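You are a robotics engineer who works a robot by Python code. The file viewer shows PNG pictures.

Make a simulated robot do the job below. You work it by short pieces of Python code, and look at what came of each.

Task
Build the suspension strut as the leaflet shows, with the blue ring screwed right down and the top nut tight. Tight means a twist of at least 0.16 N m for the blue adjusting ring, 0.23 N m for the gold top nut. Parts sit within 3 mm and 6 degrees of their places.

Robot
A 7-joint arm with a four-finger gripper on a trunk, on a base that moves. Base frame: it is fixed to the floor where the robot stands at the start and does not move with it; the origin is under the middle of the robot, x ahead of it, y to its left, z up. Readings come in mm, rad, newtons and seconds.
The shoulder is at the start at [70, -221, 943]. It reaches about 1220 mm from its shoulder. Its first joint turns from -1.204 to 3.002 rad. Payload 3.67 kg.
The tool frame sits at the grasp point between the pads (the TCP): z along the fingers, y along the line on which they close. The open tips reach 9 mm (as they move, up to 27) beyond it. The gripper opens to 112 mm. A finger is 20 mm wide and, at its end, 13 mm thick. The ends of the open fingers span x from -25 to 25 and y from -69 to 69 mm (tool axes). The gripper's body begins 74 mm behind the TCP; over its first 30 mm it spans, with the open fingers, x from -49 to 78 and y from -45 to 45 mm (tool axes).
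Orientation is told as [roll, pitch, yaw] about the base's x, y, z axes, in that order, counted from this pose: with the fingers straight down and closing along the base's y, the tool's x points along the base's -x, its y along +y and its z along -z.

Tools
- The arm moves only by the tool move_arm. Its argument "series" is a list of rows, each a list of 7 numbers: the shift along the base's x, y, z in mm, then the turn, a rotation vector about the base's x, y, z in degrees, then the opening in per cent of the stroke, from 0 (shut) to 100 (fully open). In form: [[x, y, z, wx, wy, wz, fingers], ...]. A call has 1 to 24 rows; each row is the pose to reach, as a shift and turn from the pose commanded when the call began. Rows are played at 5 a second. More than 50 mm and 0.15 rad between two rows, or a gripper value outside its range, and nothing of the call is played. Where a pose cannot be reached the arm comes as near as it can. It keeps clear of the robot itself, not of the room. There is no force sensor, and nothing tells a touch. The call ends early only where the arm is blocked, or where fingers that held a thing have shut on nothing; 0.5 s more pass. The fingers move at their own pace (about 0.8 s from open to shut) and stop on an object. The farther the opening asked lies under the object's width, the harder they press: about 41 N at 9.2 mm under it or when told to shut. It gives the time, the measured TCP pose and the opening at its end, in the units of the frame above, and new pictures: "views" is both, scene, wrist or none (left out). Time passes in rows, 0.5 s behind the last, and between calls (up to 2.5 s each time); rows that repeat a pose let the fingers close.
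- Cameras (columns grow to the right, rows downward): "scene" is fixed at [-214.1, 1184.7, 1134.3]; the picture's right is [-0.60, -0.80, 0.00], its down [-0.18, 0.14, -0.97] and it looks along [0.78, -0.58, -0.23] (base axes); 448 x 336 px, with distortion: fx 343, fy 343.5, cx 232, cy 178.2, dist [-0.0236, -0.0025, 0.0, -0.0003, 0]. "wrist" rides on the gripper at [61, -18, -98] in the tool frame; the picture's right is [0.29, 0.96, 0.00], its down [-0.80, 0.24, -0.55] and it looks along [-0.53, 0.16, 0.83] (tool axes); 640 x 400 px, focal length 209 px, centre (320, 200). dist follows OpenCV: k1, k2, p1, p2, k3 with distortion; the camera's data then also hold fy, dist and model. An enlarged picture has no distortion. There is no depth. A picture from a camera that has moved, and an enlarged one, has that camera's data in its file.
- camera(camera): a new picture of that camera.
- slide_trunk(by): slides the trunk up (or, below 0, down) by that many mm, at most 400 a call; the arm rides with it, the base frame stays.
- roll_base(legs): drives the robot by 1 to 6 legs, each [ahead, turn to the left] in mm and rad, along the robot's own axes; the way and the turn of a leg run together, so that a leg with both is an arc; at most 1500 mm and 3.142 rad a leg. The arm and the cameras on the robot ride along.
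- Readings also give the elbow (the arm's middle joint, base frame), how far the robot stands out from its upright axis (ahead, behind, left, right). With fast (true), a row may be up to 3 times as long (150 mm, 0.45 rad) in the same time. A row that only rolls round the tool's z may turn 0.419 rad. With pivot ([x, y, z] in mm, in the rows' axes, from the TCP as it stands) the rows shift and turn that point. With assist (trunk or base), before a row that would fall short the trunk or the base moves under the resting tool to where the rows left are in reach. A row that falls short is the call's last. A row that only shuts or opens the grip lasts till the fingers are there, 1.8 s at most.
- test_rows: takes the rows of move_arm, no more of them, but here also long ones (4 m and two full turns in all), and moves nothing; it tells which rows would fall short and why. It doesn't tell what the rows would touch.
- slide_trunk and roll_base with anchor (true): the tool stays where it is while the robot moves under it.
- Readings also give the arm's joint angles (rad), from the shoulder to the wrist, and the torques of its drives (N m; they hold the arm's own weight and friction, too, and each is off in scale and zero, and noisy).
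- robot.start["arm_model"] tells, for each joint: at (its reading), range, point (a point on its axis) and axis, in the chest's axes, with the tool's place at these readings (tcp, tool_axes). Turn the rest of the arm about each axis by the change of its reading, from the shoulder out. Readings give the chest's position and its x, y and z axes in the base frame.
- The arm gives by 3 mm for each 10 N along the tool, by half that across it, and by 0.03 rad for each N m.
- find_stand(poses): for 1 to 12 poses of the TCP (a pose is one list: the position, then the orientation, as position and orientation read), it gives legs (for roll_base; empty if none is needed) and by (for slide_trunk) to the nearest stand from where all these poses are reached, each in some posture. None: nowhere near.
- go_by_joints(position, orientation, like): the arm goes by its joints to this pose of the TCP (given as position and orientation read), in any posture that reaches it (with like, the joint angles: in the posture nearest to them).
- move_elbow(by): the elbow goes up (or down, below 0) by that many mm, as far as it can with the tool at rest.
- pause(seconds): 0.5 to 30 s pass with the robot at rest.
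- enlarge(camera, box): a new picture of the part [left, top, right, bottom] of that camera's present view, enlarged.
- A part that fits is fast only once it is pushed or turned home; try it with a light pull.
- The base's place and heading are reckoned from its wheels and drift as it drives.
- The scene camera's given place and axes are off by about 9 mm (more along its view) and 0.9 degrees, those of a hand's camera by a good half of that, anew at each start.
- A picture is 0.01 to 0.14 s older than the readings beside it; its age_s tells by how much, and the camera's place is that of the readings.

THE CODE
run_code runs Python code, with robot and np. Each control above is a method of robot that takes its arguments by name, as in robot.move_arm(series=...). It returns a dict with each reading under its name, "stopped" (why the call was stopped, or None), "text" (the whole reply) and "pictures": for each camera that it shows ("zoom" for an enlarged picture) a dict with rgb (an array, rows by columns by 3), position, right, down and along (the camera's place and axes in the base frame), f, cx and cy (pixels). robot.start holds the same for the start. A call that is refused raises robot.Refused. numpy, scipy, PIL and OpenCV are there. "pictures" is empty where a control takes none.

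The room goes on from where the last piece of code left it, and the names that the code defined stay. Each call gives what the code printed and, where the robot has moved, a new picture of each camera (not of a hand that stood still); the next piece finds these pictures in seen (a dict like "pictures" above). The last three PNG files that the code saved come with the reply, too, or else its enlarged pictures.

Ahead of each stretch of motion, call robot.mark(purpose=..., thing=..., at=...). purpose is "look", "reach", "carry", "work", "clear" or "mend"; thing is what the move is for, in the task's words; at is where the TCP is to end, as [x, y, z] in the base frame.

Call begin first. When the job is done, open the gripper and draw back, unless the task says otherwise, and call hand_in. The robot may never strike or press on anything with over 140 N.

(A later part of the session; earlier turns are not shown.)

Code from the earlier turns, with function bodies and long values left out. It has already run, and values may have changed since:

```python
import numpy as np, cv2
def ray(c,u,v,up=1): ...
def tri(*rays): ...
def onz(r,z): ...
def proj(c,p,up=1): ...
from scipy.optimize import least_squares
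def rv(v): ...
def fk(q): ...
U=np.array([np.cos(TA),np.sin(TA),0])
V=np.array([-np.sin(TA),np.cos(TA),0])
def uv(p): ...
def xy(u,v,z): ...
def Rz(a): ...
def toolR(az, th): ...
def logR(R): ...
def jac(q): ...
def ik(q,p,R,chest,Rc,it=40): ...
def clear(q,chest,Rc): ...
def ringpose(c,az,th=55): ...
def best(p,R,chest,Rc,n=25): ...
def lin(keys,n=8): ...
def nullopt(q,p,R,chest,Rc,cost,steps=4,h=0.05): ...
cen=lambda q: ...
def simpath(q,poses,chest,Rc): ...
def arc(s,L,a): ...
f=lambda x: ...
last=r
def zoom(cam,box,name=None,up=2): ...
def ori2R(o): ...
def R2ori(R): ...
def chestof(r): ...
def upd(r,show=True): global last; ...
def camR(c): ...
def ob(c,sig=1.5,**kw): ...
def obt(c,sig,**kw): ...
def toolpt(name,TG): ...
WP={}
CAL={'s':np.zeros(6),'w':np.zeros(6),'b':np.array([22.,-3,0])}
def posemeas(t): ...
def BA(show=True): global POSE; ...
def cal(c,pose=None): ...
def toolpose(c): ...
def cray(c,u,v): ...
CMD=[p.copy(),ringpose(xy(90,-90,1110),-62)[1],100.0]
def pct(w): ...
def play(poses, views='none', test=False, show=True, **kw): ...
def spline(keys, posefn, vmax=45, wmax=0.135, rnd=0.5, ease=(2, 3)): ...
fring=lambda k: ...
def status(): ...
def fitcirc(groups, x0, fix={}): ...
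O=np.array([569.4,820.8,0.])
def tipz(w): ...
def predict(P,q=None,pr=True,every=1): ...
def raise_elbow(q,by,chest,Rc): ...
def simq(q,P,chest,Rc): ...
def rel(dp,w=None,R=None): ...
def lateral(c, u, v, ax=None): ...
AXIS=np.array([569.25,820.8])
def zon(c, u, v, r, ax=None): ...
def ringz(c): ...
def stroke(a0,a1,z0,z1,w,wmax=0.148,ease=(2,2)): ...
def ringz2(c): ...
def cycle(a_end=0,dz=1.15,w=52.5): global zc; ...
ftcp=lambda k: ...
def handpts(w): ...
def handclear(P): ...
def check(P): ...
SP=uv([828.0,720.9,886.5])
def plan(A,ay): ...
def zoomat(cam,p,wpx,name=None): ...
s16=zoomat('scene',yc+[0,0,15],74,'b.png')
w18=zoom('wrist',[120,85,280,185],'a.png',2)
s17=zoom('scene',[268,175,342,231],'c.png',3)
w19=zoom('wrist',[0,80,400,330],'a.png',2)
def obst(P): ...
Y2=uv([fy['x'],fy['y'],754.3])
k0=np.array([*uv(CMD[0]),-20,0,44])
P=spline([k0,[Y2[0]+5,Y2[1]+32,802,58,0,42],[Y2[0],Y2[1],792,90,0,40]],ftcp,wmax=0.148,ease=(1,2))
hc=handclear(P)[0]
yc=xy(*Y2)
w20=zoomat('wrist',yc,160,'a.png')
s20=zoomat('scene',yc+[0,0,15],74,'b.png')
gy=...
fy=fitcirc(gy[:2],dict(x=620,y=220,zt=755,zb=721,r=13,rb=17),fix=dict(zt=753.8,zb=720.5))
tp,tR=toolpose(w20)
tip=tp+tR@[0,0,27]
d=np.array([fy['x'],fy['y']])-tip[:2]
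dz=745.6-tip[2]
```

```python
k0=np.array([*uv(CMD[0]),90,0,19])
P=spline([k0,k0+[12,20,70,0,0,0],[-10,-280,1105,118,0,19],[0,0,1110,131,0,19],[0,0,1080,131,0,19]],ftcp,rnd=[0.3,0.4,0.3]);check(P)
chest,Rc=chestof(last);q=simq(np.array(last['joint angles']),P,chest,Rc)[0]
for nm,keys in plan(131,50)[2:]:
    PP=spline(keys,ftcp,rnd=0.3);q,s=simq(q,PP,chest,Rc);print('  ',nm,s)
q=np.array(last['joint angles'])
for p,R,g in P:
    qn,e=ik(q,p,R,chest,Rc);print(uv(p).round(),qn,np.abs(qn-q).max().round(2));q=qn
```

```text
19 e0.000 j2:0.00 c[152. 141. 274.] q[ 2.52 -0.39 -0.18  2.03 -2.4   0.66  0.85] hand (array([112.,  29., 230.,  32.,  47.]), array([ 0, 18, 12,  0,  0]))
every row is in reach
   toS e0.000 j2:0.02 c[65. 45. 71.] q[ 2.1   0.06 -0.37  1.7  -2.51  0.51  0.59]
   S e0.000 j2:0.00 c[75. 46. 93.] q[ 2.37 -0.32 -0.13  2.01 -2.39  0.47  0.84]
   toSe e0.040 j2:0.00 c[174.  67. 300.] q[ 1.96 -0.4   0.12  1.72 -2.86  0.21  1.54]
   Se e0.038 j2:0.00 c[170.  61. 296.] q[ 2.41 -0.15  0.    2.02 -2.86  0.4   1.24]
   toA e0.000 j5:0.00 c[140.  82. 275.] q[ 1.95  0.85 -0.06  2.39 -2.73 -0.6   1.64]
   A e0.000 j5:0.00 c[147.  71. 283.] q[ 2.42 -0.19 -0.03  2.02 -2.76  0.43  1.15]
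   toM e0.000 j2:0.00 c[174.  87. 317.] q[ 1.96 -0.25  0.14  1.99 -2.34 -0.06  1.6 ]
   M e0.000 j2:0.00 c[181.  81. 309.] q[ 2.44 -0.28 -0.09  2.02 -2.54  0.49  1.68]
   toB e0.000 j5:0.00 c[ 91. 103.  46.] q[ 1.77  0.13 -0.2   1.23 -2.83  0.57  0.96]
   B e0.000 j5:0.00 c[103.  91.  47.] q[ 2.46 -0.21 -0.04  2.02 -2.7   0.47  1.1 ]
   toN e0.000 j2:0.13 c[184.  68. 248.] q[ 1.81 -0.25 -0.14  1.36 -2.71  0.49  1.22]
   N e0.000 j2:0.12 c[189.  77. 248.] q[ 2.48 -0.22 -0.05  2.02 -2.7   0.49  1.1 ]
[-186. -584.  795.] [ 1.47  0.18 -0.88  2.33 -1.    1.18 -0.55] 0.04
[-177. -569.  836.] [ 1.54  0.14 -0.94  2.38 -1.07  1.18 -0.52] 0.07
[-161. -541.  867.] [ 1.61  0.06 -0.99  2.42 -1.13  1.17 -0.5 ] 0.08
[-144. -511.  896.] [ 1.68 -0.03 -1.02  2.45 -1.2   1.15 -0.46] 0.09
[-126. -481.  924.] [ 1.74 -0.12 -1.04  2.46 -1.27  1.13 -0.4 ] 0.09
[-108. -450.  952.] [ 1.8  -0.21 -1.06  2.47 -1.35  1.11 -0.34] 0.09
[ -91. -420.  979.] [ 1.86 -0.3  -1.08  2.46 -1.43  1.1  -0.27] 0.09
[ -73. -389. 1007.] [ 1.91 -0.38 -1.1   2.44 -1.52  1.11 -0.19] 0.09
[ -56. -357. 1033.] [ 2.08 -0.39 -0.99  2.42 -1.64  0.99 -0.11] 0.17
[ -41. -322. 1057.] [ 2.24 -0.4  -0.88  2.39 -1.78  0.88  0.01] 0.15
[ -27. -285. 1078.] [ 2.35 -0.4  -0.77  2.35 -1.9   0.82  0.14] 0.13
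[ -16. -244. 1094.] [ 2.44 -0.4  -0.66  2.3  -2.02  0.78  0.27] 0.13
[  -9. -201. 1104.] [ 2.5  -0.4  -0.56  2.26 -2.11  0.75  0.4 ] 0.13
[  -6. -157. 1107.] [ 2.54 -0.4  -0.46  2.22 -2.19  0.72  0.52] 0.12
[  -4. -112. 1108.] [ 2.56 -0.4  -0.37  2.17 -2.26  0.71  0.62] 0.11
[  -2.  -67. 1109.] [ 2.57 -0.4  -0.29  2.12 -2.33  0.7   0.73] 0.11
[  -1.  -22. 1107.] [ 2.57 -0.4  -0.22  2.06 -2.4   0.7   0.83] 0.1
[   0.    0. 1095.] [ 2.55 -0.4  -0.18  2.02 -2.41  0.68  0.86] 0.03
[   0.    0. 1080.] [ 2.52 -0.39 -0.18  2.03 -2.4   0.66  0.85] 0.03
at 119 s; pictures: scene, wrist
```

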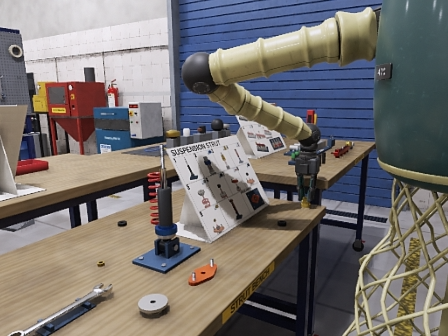

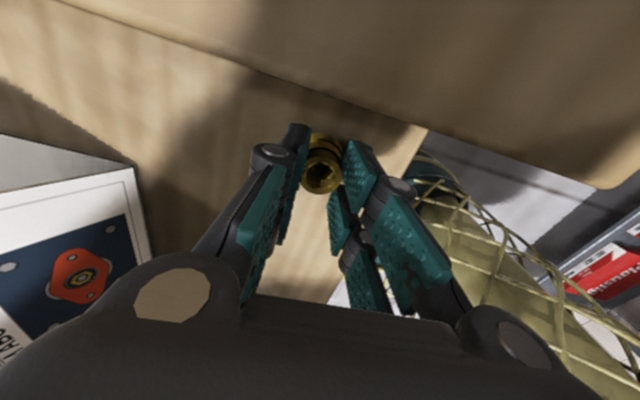

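```python
for A,am in ((-49,-20),(-49,10),(131,60),(41,41)):
    P=spline([k0,k0+[12,20,70,0,0,0],[-10,-280,1105,am,0,19],[0,0,1110,A,0,19],[0,0,1080,A,0,19]],ftcp,rnd=[0.3,0.4,0.3],wmax=0.148)
    q,s=simq(np.array(last['joint angles']),P,chest,Rc);print(A,am,len(P),s,handclear(P)[0])
    if A<0:
      for nm,keys in plan(A,-20)[2:]:
        PP=spline(keys,ftcp,rnd=0.3);q,s=simq(q,PP,chest,Rc);print('  ',nm,s)
```

```text
-49 -20 22 e0.208 j2:0.00 c[152. 117. 274.] q[ 2.38 -0.4  -0.25  2.34 -1.5   0.46  3.  ] [112.  29. 229.  32.  47.]
   toS e0.870 j1:0.00 c[  1. 173.  90.] q[ 1.73 -0.4  -1.01  1.91 -1.5   1.05  3.  ]
   S e0.332 j2:0.00 c[ 18.  93. 108.] q[ 1.07 -0.4  -2.03  2.05 -1.26  2.01  3.  ]
   toSe e0.589 j2:0.00 c[  9.  83. 171.] q[ 0.81 -0.4  -1.97  2.09 -0.96  2.01  3.  ]
   Se e0.585 j2:0.00 c[ 13.  83. 173.] q[ 1.1  -0.4  -2.03  2.05 -1.28  2.01  3.  ]
   toA e0.327 j2:0.00 c[ 85.  62. 184.] q[-0.03 -0.4  -2.27  2.35 -0.26  2.01  3.  ]
   A e0.328 j2:0.00 c[ 60. 101. 235.] q[ 1.11 -0.4  -2.03  2.04 -1.29  2.01  3.  ]
   toM e0.488 j2:0.00 c[166.  90. 268.] q[ 1.97 -0.31  0.1   1.99 -0.57  0.05  3.  ]
   M e0.000 j7:0.00 c[181.  81. 309.] q[ 2.4   0.18  0.24  2.02 -0.64 -0.5   2.76]
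   toB e0.000 j7:0.26 c[ 94. 103.  46.] q[ 1.72  0.52  0.42  1.23 -0.85 -0.68  1.67]
   B e0.000 j4:0.49 c[106.  91.  47.] q[ 2.37  0.33  0.36  2.02 -0.9  -0.63  2.25]
   toN e0.000 j4:0.49 c[ 92.  46. 206.] q[ 1.58  0.39  0.84  1.36 -1.37 -0.87 -0.85]
   N e0.000 j4:0.49 c[105.  56. 218.] q[ 2.09  0.71  0.85  2.02 -1.35 -1.09 -0.63]
-49 10 20 e0.208 j2:0.00 c[152. 117. 274.] q[ 2.38 -0.4  -0.25  2.34 -1.5   0.46  3.  ] [112.  29. 233.  32.  47.]
   toS e0.870 j1:0.00 c[  1. 173.  90.] q[ 1.73 -0.4  -1.01  1.91 -1.5   1.05  3.  ]
   S e0.332 j2:0.00 c[ 18.  93. 108.] q[ 1.07 -0.4  -2.03  2.05 -1.26  2.01  3.  ]
   toSe e0.589 j2:0.00 c[  9.  83. 171.] q[ 0.81 -0.4  -1.97  2.09 -0.96  2.01  3.  ]
   Se e0.585 j2:0.00 c[ 13.  83. 173.] q[ 1.1  -0.4  -2.03  2.05 -1.28  2.01  3.  ]
   toA e0.327 j2:0.00 c[ 85.  62. 184.] q[-0.03 -0.4  -2.27  2.35 -0.26  2.01  3.  ]
   A e0.328 j2:0.00 c[ 60. 101. 235.] q[ 1.11 -0.4  -2.03  2.04 -1.29  2.01  3.  ]
   toM e0.488 j2:0.00 c[166.  90. 268.] q[ 1.97 -0.31  0.1   1.99 -0.57  0.05  3.  ]
   M e0.000 j7:0.00 c[181.  81. 309.] q[ 2.4   0.18  0.24  2.02 -0.64 -0.5   2.76]
   toB e0.000 j7:0.26 c[ 94. 103.  46.] q[ 1.72  0.52  0.42  1.23 -0.85 -0.68  1.67]
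   B e0.000 j4:0.49 c[106.  91.  47.] q[ 2.37  0.33  0.36  2.02 -0.9  -0.63  2.25]
   toN e0.000 j4:0.49 c[ 92.  46. 206.] q[ 1.58  0.39  0.84  1.36 -1.37 -0.87 -0.85]
   N e0.000 j4:0.49 c[105.  56. 218.] q[ 2.09  0.71  0.85  2.02 -1.35 -1.09 -0.63]
131 60 21 e0.000 j2:0.00 c[151. 141. 274.] q[ 2.52 -0.39 -0.18  2.03 -2.4   0.65  0.86] [112.  29. 232.  32.  46.]
41 41 19 e0.000 j2:0.00 c[152. 141. 274.] q[ 2.52 -0.39 -0.18  2.03 -2.4   0.66  2.42] [112.  29. 228.  32.  47.]
at 119 s; pictures: none, as the robot has not moved
```

```python
for by in (0,120,200,240):
  for via in ([-10,-280,1105],[-90,-150,1090]):
    P=spline([k0,k0+[12,20,70,0,0,0],[*via,118,0,19],[0,0,1110,131,0,19],[0,0,1080,131,0,19]],ftcp,rnd=[0.3,0.4,0.3],wmax=0.148)
    q=np.array(last['joint angles'])
    if by:q=raise_elbow(q,by,chest,Rc)
    q1=q;q,s=simq(q,P,chest,Rc);print(by,q1,via,len(P),s,handclear(P)[0])
    o=[]
    for nm,keys in plan(131,50)[2:]:
        PP=spline(keys,ftcp,rnd=0.3);q,s=simq(q,PP,chest,Rc);o.append(nm+' '+s[:14])
    print('     ',o,q)
```

```text
0 [ 1.43  0.2  -0.85  2.29 -0.97  1.18 -0.56] [-10, -280, 1105] 19 e0.000 j2:0.00 c[152. 141. 274.] q[ 2.52 -0.39 -0.18  2.03 -2.4   0.66  0.85] [112.  29. 230.  32.  47.]
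      ['toS e0.000 j2:0.02', 'S e0.000 j2:0.00', 'toSe e0.040 j2:0.00', 'Se e0.038 j2:0.00', 'toA e0.000 j5:0.00', 'A e0.000 j5:0.00', 'toM e0.000 j2:0.00', 'M e0.000 j2:0.00', 'toB e0.000 j5:0.00', 'B e0.000 j5:0.00', 'toN e0.000 j2:0.13', 'N e0.000 j2:0.12'] [ 2.48 -0.22 -0.05  2.02 -2.7   0.49  1.1 ]
0 [ 1.43  0.2  -0.85  2.29 -0.97  1.18 -0.56] [-90, -150, 1090] 19 e0.020 j2:0.00 c[151. 141. 274.] q[ 2.52 -0.39 -0.18  2.03 -2.4   0.66  0.85] [112.  29. 270.  32.  46.]
      ['toS e0.000 j2:0.02', 'S e0.000 j2:0.00', 'toSe e0.040 j2:0.00', 'Se e0.038 j2:0.00', 'toA e0.000 j5:0.00', 'A e0.000 j5:0.00', 'toM e0.000 j2:0.00', 'M e0.000 j2:0.00', 'toB e0.000 j5:0.00', 'B e0.000 j5:0.00', 'toN e0.000 j2:0.13', 'N e0.000 j2:0.12'] [ 2.48 -0.22 -0.05  2.02 -2.7   0.49  1.1 ]
120 [ 1.69  0.44 -0.74  2.29 -0.98  0.87 -0.8 ] [-10, -280, 1105] 19 e0.000 j2:0.00 c[169. 141. 329.] q[ 2.52 -0.39 -0.18  2.03 -2.4   0.66  0.85] [112.  29. 230.  32.  47.]
      ['toS e0.000 j2:0.02', 'S e0.000 j2:0.00', 'toSe e0.040 j2:0.00', 'Se e0.038 j2:0.00', 'toA e0.000 j5:0.00', 'A e0.000 j5:0.00', 'toM e0.000 j2:0.00', 'M e0.000 j2:0.00', 'toB e0.000 j5:0.00', 'B e0.000 j5:0.00', 'toN e0.000 j2:0.13', 'N e0.000 j2:0.12'] [ 2.48 -0.22 -0.05  2.02 -2.7   0.49  1.1 ]
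120 [ 1.69  0.44 -0.74  2.29 -0.98  0.87 -0.8 ] [-90, -150, 1090] 19 e0.020 j2:0.00 c[169. 141. 330.] q[ 2.52 -0.39 -0.18  2.03 -2.4   0.66  0.85] [112.  29. 270.  32.  46.]
      ['toS e0.000 j2:0.02', 'S e0.000 j2:0.00', 'toSe e0.040 j2:0.00', 'Se e0.038 j2:0.00', 'toA e0.000 j5:0.00', 'A e0.000 j5:0.00', 'toM e0.000 j2:0.00', 'M e0.000 j2:0.00', 'toB e0.000 j5:0.00', 'B e0.000 j5:0.00', 'toN e0.000 j2:0.13', 'N e0.000 j2:0.12'] [ 2.48 -0.22 -0.05  2.02 -2.7   0.49  1.1 ]
200 [ 1.91  0.66 -0.7   2.29 -0.89  0.62 -1.07] [-10, -280, 1105] 19 e0.000 j4:0.05 c[169. 141. 329.] q[ 2.45  0.36  0.39  2.03 -0.86 -0.72 -0.93] [112.  29. 230.  32.  47.]
      ['toS e0.000 j4:0.49', 'S e0.000 j1:0.32', 'toSe e0.000 j2:0.17', 'Se e0.000 j2:0.18', 'toA e0.000 j4:0.05', 'A e0.000 j4:0.04', 'toM e0.000 j2:0.09', 'M e0.000 j2:0.11', 'toB e0.000 j4:0.49', 'B e0.000 j4:0.49', 'toN e0.000 j4:0.49', 'N e0.000 j4:0.49'] [ 2.36  0.39  0.42  2.02 -0.98 -0.7  -0.84]
200 [ 1.91  0.66 -0.7   2.29 -0.89  0.62 -1.07] [-90, -150, 1090] 19 e0.020 j2:0.00 c[169. 141. 330.] q[ 2.52 -0.39 -0.18  2.03 -2.4   0.66  0.85] [112.  29. 270.  32.  46.]
      ['toS e0.000 j2:0.02', 'S e0.000 j2:0.00', 'toSe e0.040 j2:0.00', 'Se e0.038 j2:0.00', 'toA e0.000 j5:0.00', 'A e0.000 j5:0.00', 'toM e0.000 j2:0.00', 'M e0.000 j2:0.00', 'toB e0.000 j5:0.00', 'B e0.000 j5:0.00', 'toN e0.000 j2:0.13', 'N e0.000 j2:0.12'] [ 2.48 -0.22 -0.05  2.02 -2.7   0.49  1.1 ]
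240 [ 2.09  0.82 -0.71  2.29 -0.7   0.46 -1.38] [-10, -280, 1105] 19 e0.000 j4:0.05 c[169. 141. 329.] q[ 2.51  0.18  0.24  2.03 -0.54 -0.58 -1.19] [112.  29. 230.  32.  47.]
      ['toS e0.000 j1:0.45', 'S e0.000 j1:0.27', 'toSe e0.000 j2:0.06', 'Se e0.000 j2:0.07', 'toA e0.000 j4:0.05', 'A e0.000 j4:0.04', 'toM e0.000 j2:0.11', 'M e0.000 j2:0.12', 'toB e0.000 j1:0.45', 'B e0.000 j4:0.49', 'toN e0.000 j2:0.48', 'N e0.000 j2:0.48'] [ 2.43  0.2   0.25  2.02 -0.64 -0.54 -1.1 ]
240 [ 2.09  0.82 -0.71  2.29 -0.7   0.46 -1.38] [-90, -150, 1090] 19 e0.020 j2:0.00 c[169. 141. 330.] q[ 2.52 -0.39 -0.18  2.03 -2.4   0.66  0.85] [112.  29. 270.  32.  46.]
      ['toS e0.000 j2:0.02', 'S e0.000 j2:0.00', 'toSe e0.040 j2:0.00', 'Se e0.038 j2:0.00', 'toA e0.000 j5:0.00', 'A e0.000 j5:0.00', 'toM e0.000 j2:0.00', 'M e0.000 j2:0.00', 'toB e0.000 j5:0.00', 'B e0.000 j5:0.00', 'toN e0.000 j2:0.13', 'N e0.000 j2:0.12'] [ 2.48 -0.22 -0.05  2.02 -2.7   0.49  1.1 ]
at 119 s; pictures: none, as the robot has not moved
```

```python
robot.mark(purpose='carry',thing='yellow bump stop',at=[569.3,820.7,963.0])
upd(robot.move_elbow(by=220));status()
P=spline([k0,k0+[12,20,70,0,0,0],[-10,-280,1105,118,0,19],[0,0,1112,131,0,19],[0,0,1080,131,0,19]],ftcp,rnd=[0.3,0.4,0.3],vmax=42);check(P)
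play(P);status()
yc=xy(0,0,1055)
w21=zoomat('wrist',xy(0,0,1000),200,'a.png');s21=zoomat('scene',yc,74,'b.png')
```

```text
t 120.9 stopped None pos [629.2, 202.8, 773.4] ori [0.0, 0.003, 1.98] grip 23.3
 q [1.96, 0.703, -0.7, 2.293, -0.848, 0.569, -1.145] tau [24.22, -11.47, -6.86, 3.86, -0.16, -0.07, 0.12] elbow [  18.19 -464.15 1413.7 ] chest [46.9, 380.8, 1292.6]
 err [ 0.8  -1.14 -0.06] [-0.16 -0.07  0.15] clear [163.47 492.15 456.29  52.64 138.32]
21 e0.000 j4:0.05 c[169. 140. 329.] q[ 2.47  0.31  0.34  2.02 -0.77 -0.67 -1.  ] hand (array([112.,  29., 230.,  32.,  45.]), array([ 0, 20, 14,  0,  0]))
every row is in reach
t 125.5 stopped None pos [569.9, 821.5, 1078.5] ori [-0.003, 0.001, 2.69] grip 23.3
 q [2.475, 0.283, 0.321, 2.026, -0.733, -0.649, -1.025] tau [42.22, -2.95, 9.43, -10.59, -0.16, -0.14, 0.17] elbow [-120.05 -287.35 1668.4 ] chest [47.7, 382.4, 1293.3]
{"joints allow a turn about the tool's z of": [2.793, -2.269]}
 err [ 0.5  0.7 -1.5] [ 0.13 -0.13 -0.17] clear [228.86 139.83 351.63 522.1  444.83]
at 126 s; pictures: scene, wrist, a.png, b.png
```

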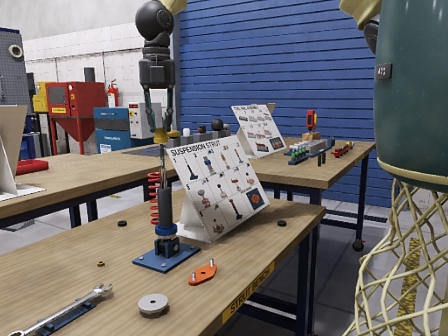

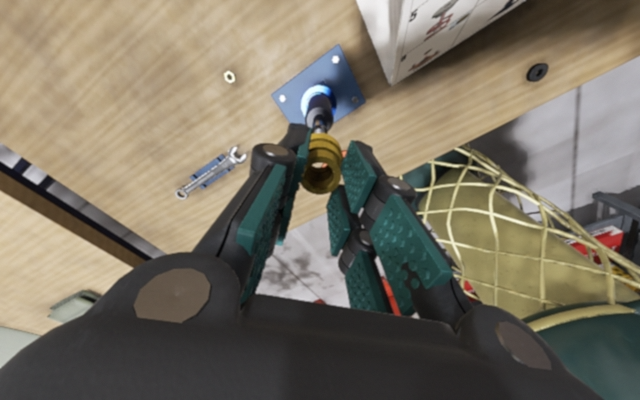

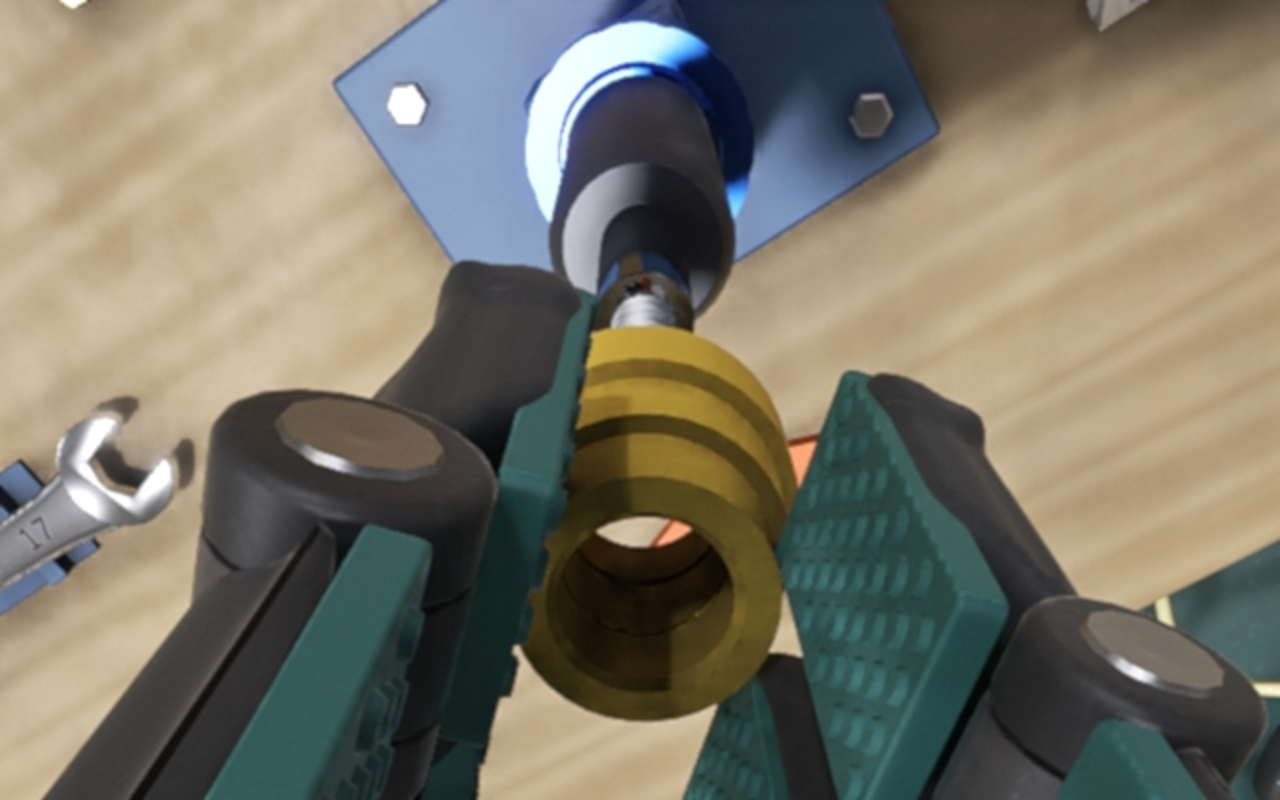

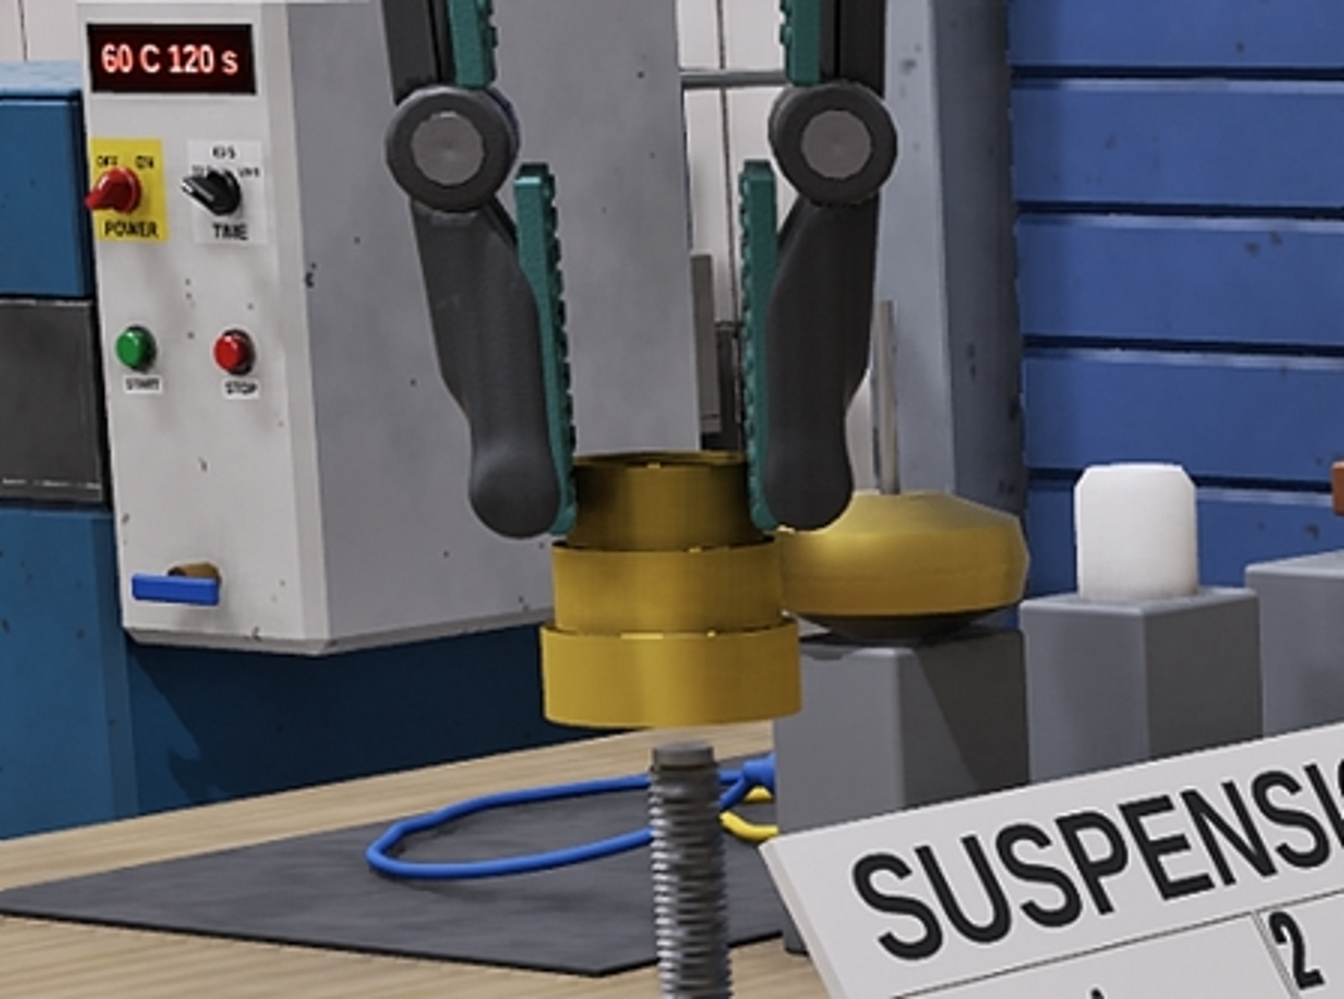

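```python
w22=zoom('wrist',[215,40,375,140],'a.png',2)
def fitrel(groups,x0,fix={},pts=[],strut=[],sil=[],show=True):
    keys=[k for k in x0 if k not in fix]
    wc=[g[0] for g in groups+pts+strut if g[0]['cam']=='wrist'][0];tp,tR=toolpose(wc)
    def cres(c,p,cen,z,r):
        r_=ray(c,*p,c['up']);P=onz(r_,z);e=P[:2]-cen;n=e/np.linalg.norm(e)
        w=abs(r_[1][2])/np.hypot(r_[1][2],n@r_[1][:2])
        return (np.linalg.norm(e)-r)*w*c['f']*c['up']/np.linalg.norm(P-r_[0])/1.5
    def res(x):
        d=dict(zip(keys,x[6:]));d.update(fix);pose=(tp+x[:3],rv(x[3:6]/1000)@tR);out=list(x[:3]/0.6)+list(x[3:6]/1.0)
        for c,ps,zn,rn in groups: cc=cal(c,pose);out+=[cres(cc,p,[d['x'],d['y']],d[zn],d[rn]) for p in ps]
        for c,ps,z,r in strut: cc=cal(c,pose);out+=[cres(cc,p,AXIS,z,r) for p in ps]
        for c,n,p in pts: out+=list((proj(cal(c,pose),WP[n],c['up'])-p)/1.5)
        for c,p,sg,rn in sil: out.append((lateral(c,*p,np.array([d['x'],d['y']]))[0]-sg*d[rn])/0.15)
        return out
    s=least_squares(res,[0]*6+[x0[k] for k in keys]);d={k:round(float(v),2) for k,v in zip(keys,s.x[6:])}
    sd=np.sqrt(np.diag(np.linalg.pinv(s.jac.T@s.jac)))
    if show: print(d,'sd',sd[6:],'pose',s.x[:6],'rms',np.sqrt(np.mean(s.fun**2)).round(2),'tcp-cmd',tp+s.x[:3]-CMD[0])
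    d['tcp']=tp+s.x[:3];d['R']=rv(s.x[3:6]/1000)@tR
    return d
AXIS=WP['rodtop'][:2].copy();print(AXIS,lateral(s21,647,780),lateral(s21,719,780),lateral(s21,541,670),lateral(s21,800,670))
```

```text
[569.4  820.65] [  -5.04 1017.01] [   4.52 1016.67] [ -18.17 1032.4 ] [  16.06 1031.29]
at 126 s; pictures: a.png
```

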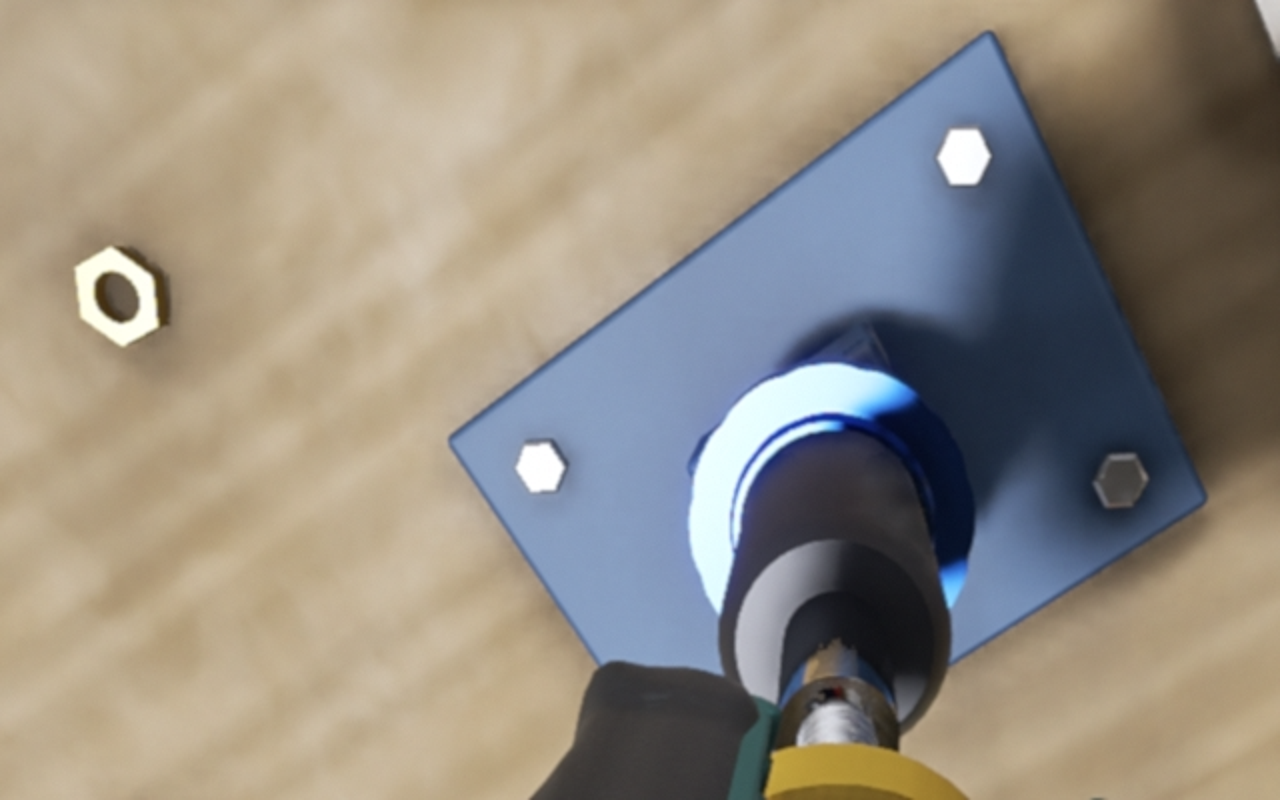

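```python
ob(w22,boltBL=(541,467),boltBR=(964,157),boltFR=(1121,481),nut=(117,296));ob(s21,rodtop=(683,747))
BA(False);AXIS=WP['rodtop'][:2].copy();print(AXIS,WP['rodtop'],WP['shoulder'],WP['bodytop'],CAL)
f=fitrel([(w21,[(655,721),(782,598),(560,680),(745,682),(650,477)],'zt','r'),(w21,[(640,326),(720,349)],'zb','rb'),(s21,[(670,727),(600,726),(740,722)],'zb','rb'),(s21,[(660,468),(660,450)],'zt','r')],dict(x=569,y=821,zt=1059,zb=1026,r=13,rb=17),
 pts=[(w22,'boltBL',(541,467)),(w22,'boltBR',(964,157)),(w22,'boltFR',(1121,481)),(w22,'nut',(117,296))],strut=[(w22,[(838,677),(800,691),(878,693)],WP['shoulder'][2],7.9),(w22,[(835,591),(795,612)],WP['bodytop'][2],7.9)],sil=[(s21,(541,670),-1,'rb'),(s21,(800,670),1,'rb')])
print(AXIS-[f['x'],f['y']])
```

```text
[569.37 820.89] [ 569.37  820.89 1020.91] [569.39 820.96 960.82] [568.99 821.09 910.06] {'s': array([ 13.47,   7.24,  -0.78,   8.3 ,  -0.83, -10.6 ]), 'w': array([-5.49,  1.17,  3.21, -6.51,  5.63,  5.97]), 'b': array([ 11.97,  -2.26, -10.74])}
{'x': 570.58, 'y': 821.3, 'zt': 1059.78, 'zb': 1026.09, 'r': 12.68, 'rb': 16.96} sd [0.17 0.12 0.14 0.12 0.09 0.09] pose [ 0.74  0.68  0.32 -1.86  1.61 -0.06] rms 1.22 tcp-cmd [ 1.24  0.94 -0.61]
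[-1.21 -0.41]
at 126 s; pictures: none, as the robot has not moved
```

```python
d=np.array([-1.0,-0.4])
play([rel([*d,z]) for z in (-3,-16,-36,-53,-61,-65,-69)]);status()
s22=zoomat('scene',xy(0,0,975),74,'b.png');w22=zoomat('wrist',xy(0,0,975),160,'a.png')
```

```text
t 127.3 stopped None pos [569.6, 821.2, 1010.2] ori [-0.003, 0.002, 2.69] grip 23.3
 q [2.374, 0.229, 0.279, 2.021, -0.775, -0.525, -0.986] tau [44.51, -2.56, 8.12, -8.68, -0.14, -0.11, 0.11] elbow [-101.05 -245.01 1634.3 ] chest [47.7, 382.5, 1293.3]
{"joints allow a turn about the tool's z of": [3.142, -2.269]}
 err [ 1.2  0.8 -0.8] [ 0.1  -0.18 -0.17] clear [177.19  71.59 303.   522.14 376.59]
at 127 s; pictures: scene, wrist, b.png, a.png
```

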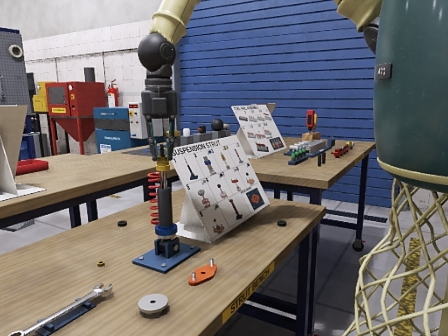

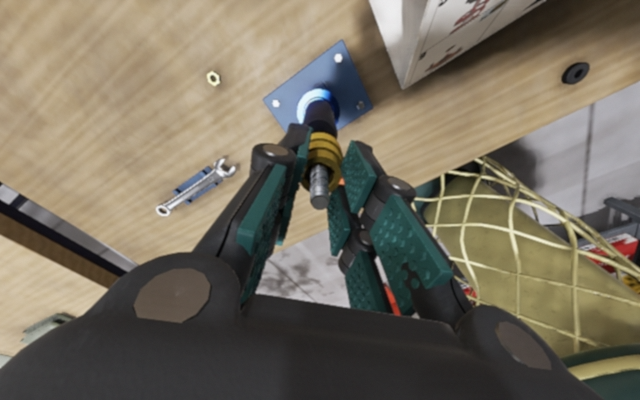

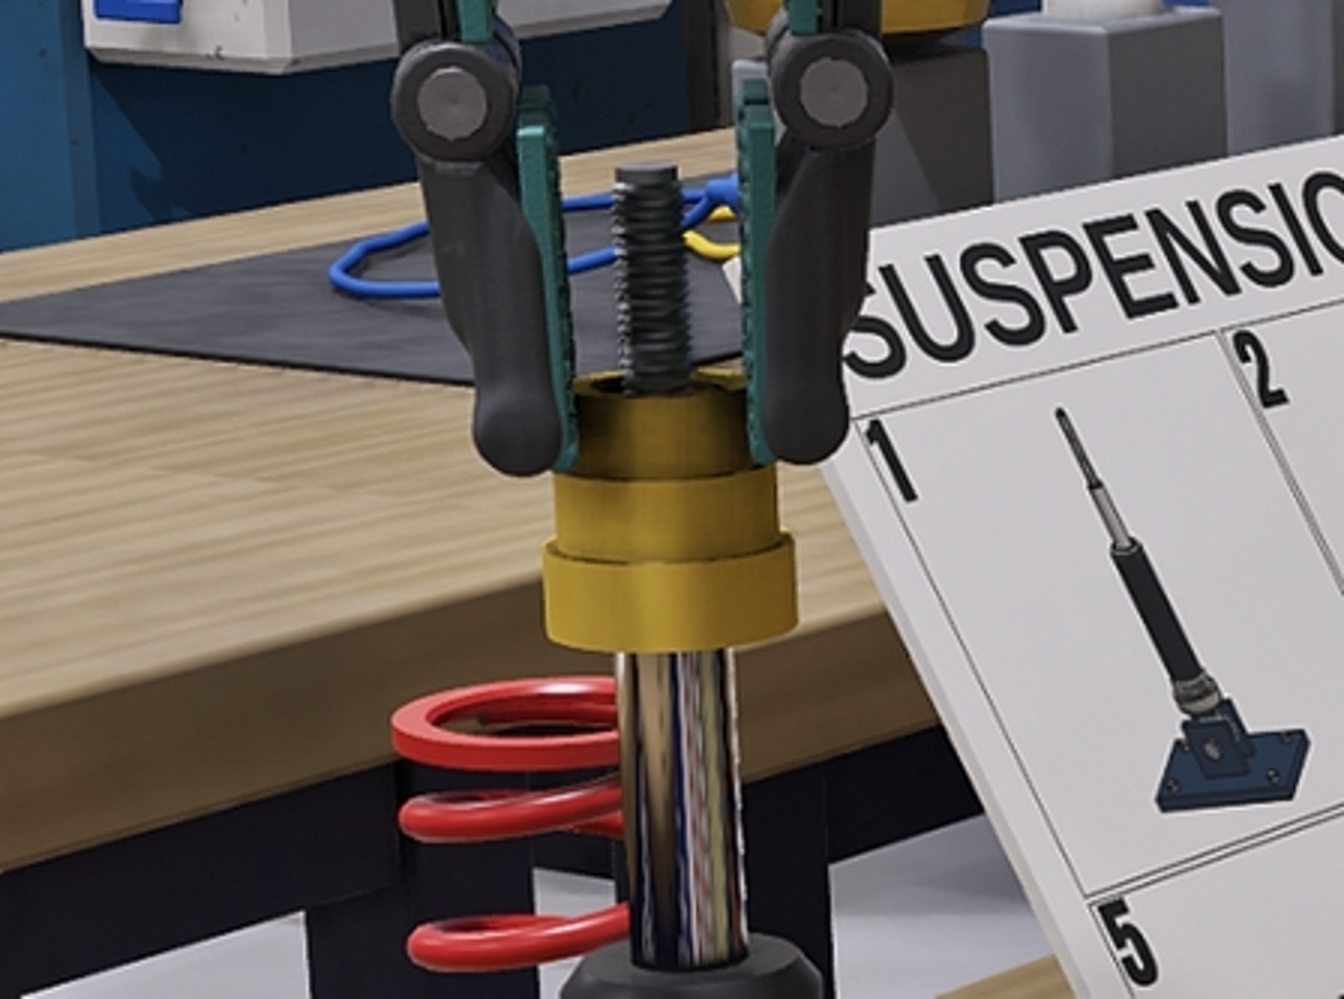

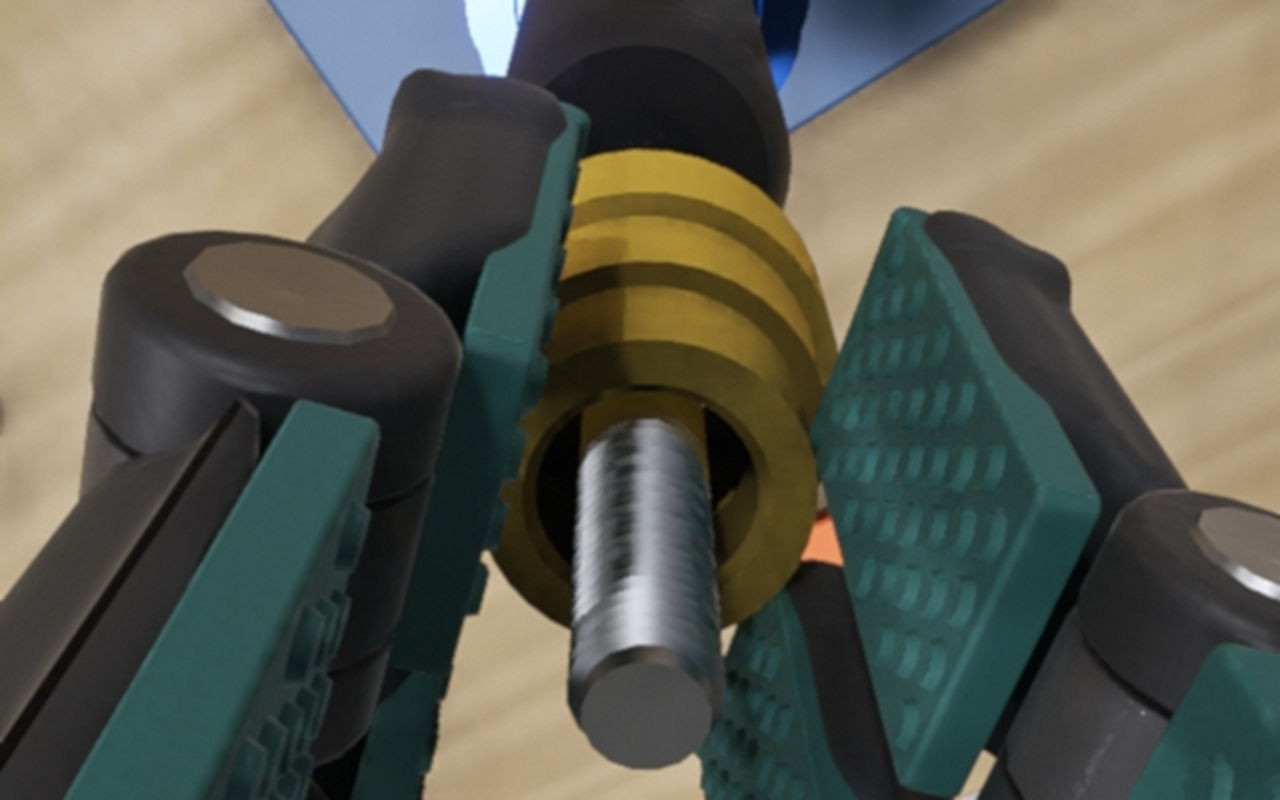

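```python
ob(w22,rodtop=(645,716))
zb=zon(s22,672,652,17);print(zb,lateral(s22,544,600),lateral(s22,796,580))
assert zb<958.5
dz=910.0-zb-0.5
play([rel([-.1,-.2,dz*t]) for t in (.3,.65,.88,.97,1)]);status()
s23=zoomat('scene',xy(0,0,935),74,'b.png');w23=zoomat('wrist',xy(0,0,975),200,'a.png')
```

```text
957.5 [-16.84 962.14] [ 17.24 963.29]
t 128.6 stopped None pos [568.5, 820.6, 962.2] ori [-0.004, 0.002, 2.688] grip 23.3
 q [2.3, 0.188, 0.25, 2.007, -0.799, -0.442, -0.96] tau [44.45, -1.79, 7.2, -6.06, 0.11, -0.35, 0.14] elbow [ -84.84 -217.48 1606.3 ] chest [47.8, 382.6, 1293.3]
{"joints allow a turn about the tool's z of": [3.491, -2.443]}
 err [ 0.2  0.4 -0.8] [ 0.16 -0.2  -0.29] clear [148.26  24.53 273.92 522.1  329.51]
at 129 s; pictures: scene, wrist, b.png, a.png
```

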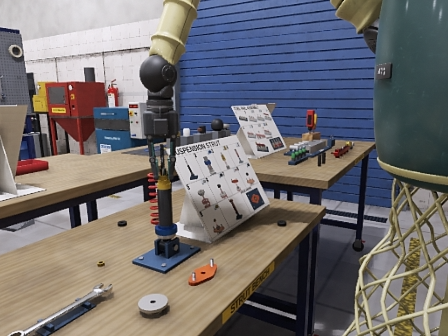

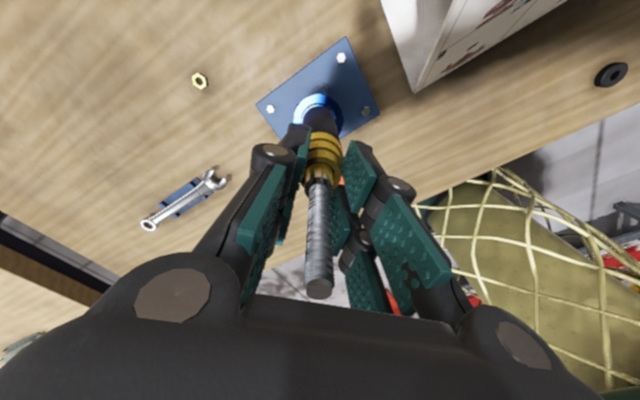

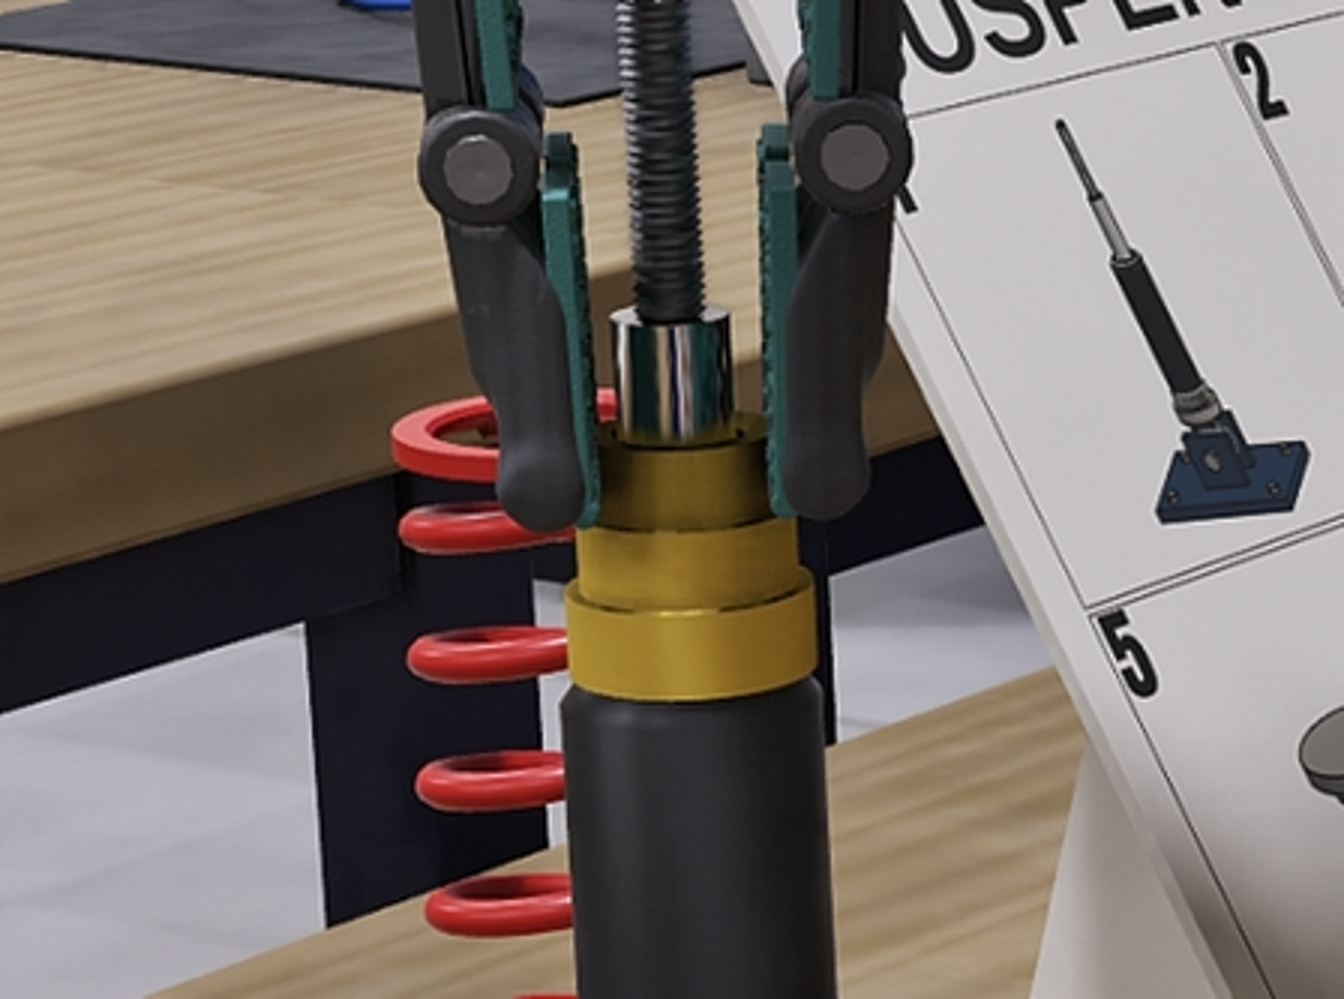

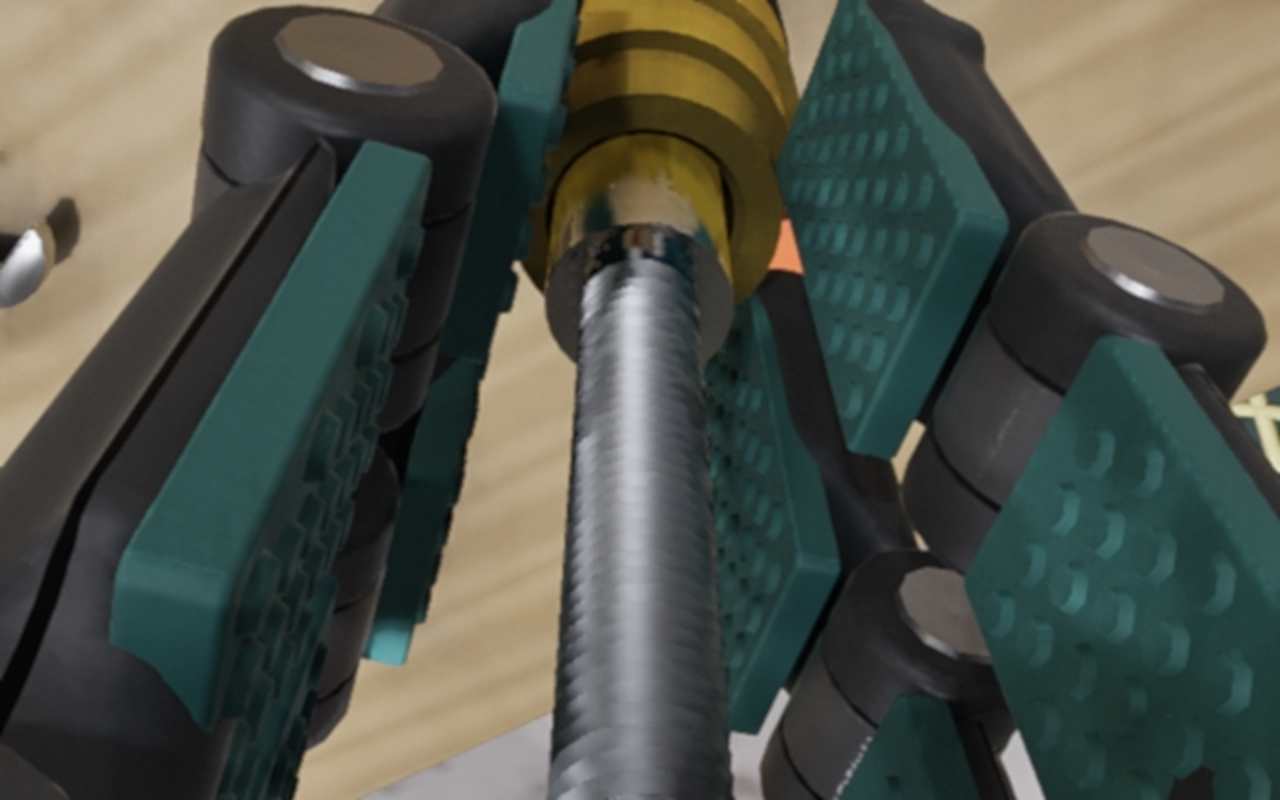

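```python
print(zon(s23,692,701,17))
ob(w23,shoulder=(640,299));BA(False);AXIS=WP['rodtop'][:2].copy();print(WP['rodtop'],WP['shoulder'])
k0=np.array([*uv(CMD[0]),131,0,40])
P=[rel([0,0,0],40)]+spline([k0,[k0[0],k0[1],1100,131,0,60],[SP[0]+5,SP[1]-5,1085,131,0,74],[SP[0],SP[1],925,131,0,74]],ftcp,rnd=[0.25,0.25]);check(P)
assert handclear(P)[0][0]>25
robot.mark(purpose='clear',thing='yellow bump stop',at=P[0][0].tolist());play(P[:1],show=False)
robot.mark(purpose='reach',thing='spring',at=xy(*SP[:2],902).tolist());play(P[1:]);status()
w24=zoomat('wrist',xy(*SP)-[0,0,25],220,'a.png');s24=zoomat('scene',xy(*SP),74,'b.png')
```

```text
910.23
[ 569.53  820.9  1020.81] [569.56 820.97 960.71]
15 e0.000 j1:0.46 c[77. 23. 95.] q[ 2.21  0.61  0.15  1.72 -0.88 -0.63 -1.39] hand (array([ 40.,  11.,  11., 404., 182.]), array([14,  0, 14, 14, 14]))
every row is in reach
{"joints allow a turn about the tool's z of": [3.491, -2.443]}
t 133.3 stopped None pos [828.3, 721.7, 924.4] ori [0.0, -0.004, 2.693] grip 74.6
 q [2.211, 0.614, 0.148, 1.719, -0.885, -0.634, -1.393] tau [45.54, -12.41, 11.22, -9.41, -0.15, -0.21, 0.09] elbow [ -12.65 -412.65 1518.7 ] chest [48.1, 382.3, 1293.2]
{"joints allow a turn about the tool's z of": [5.934, -1.745]}
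 err [ 0.3  0.8 -0.6] [ 0.1   0.21 -0.  ] clear [ 76.5  230.29  95.14 459.35 290.14]
at 133 s; pictures: scene, wrist, a.png, b.png
```

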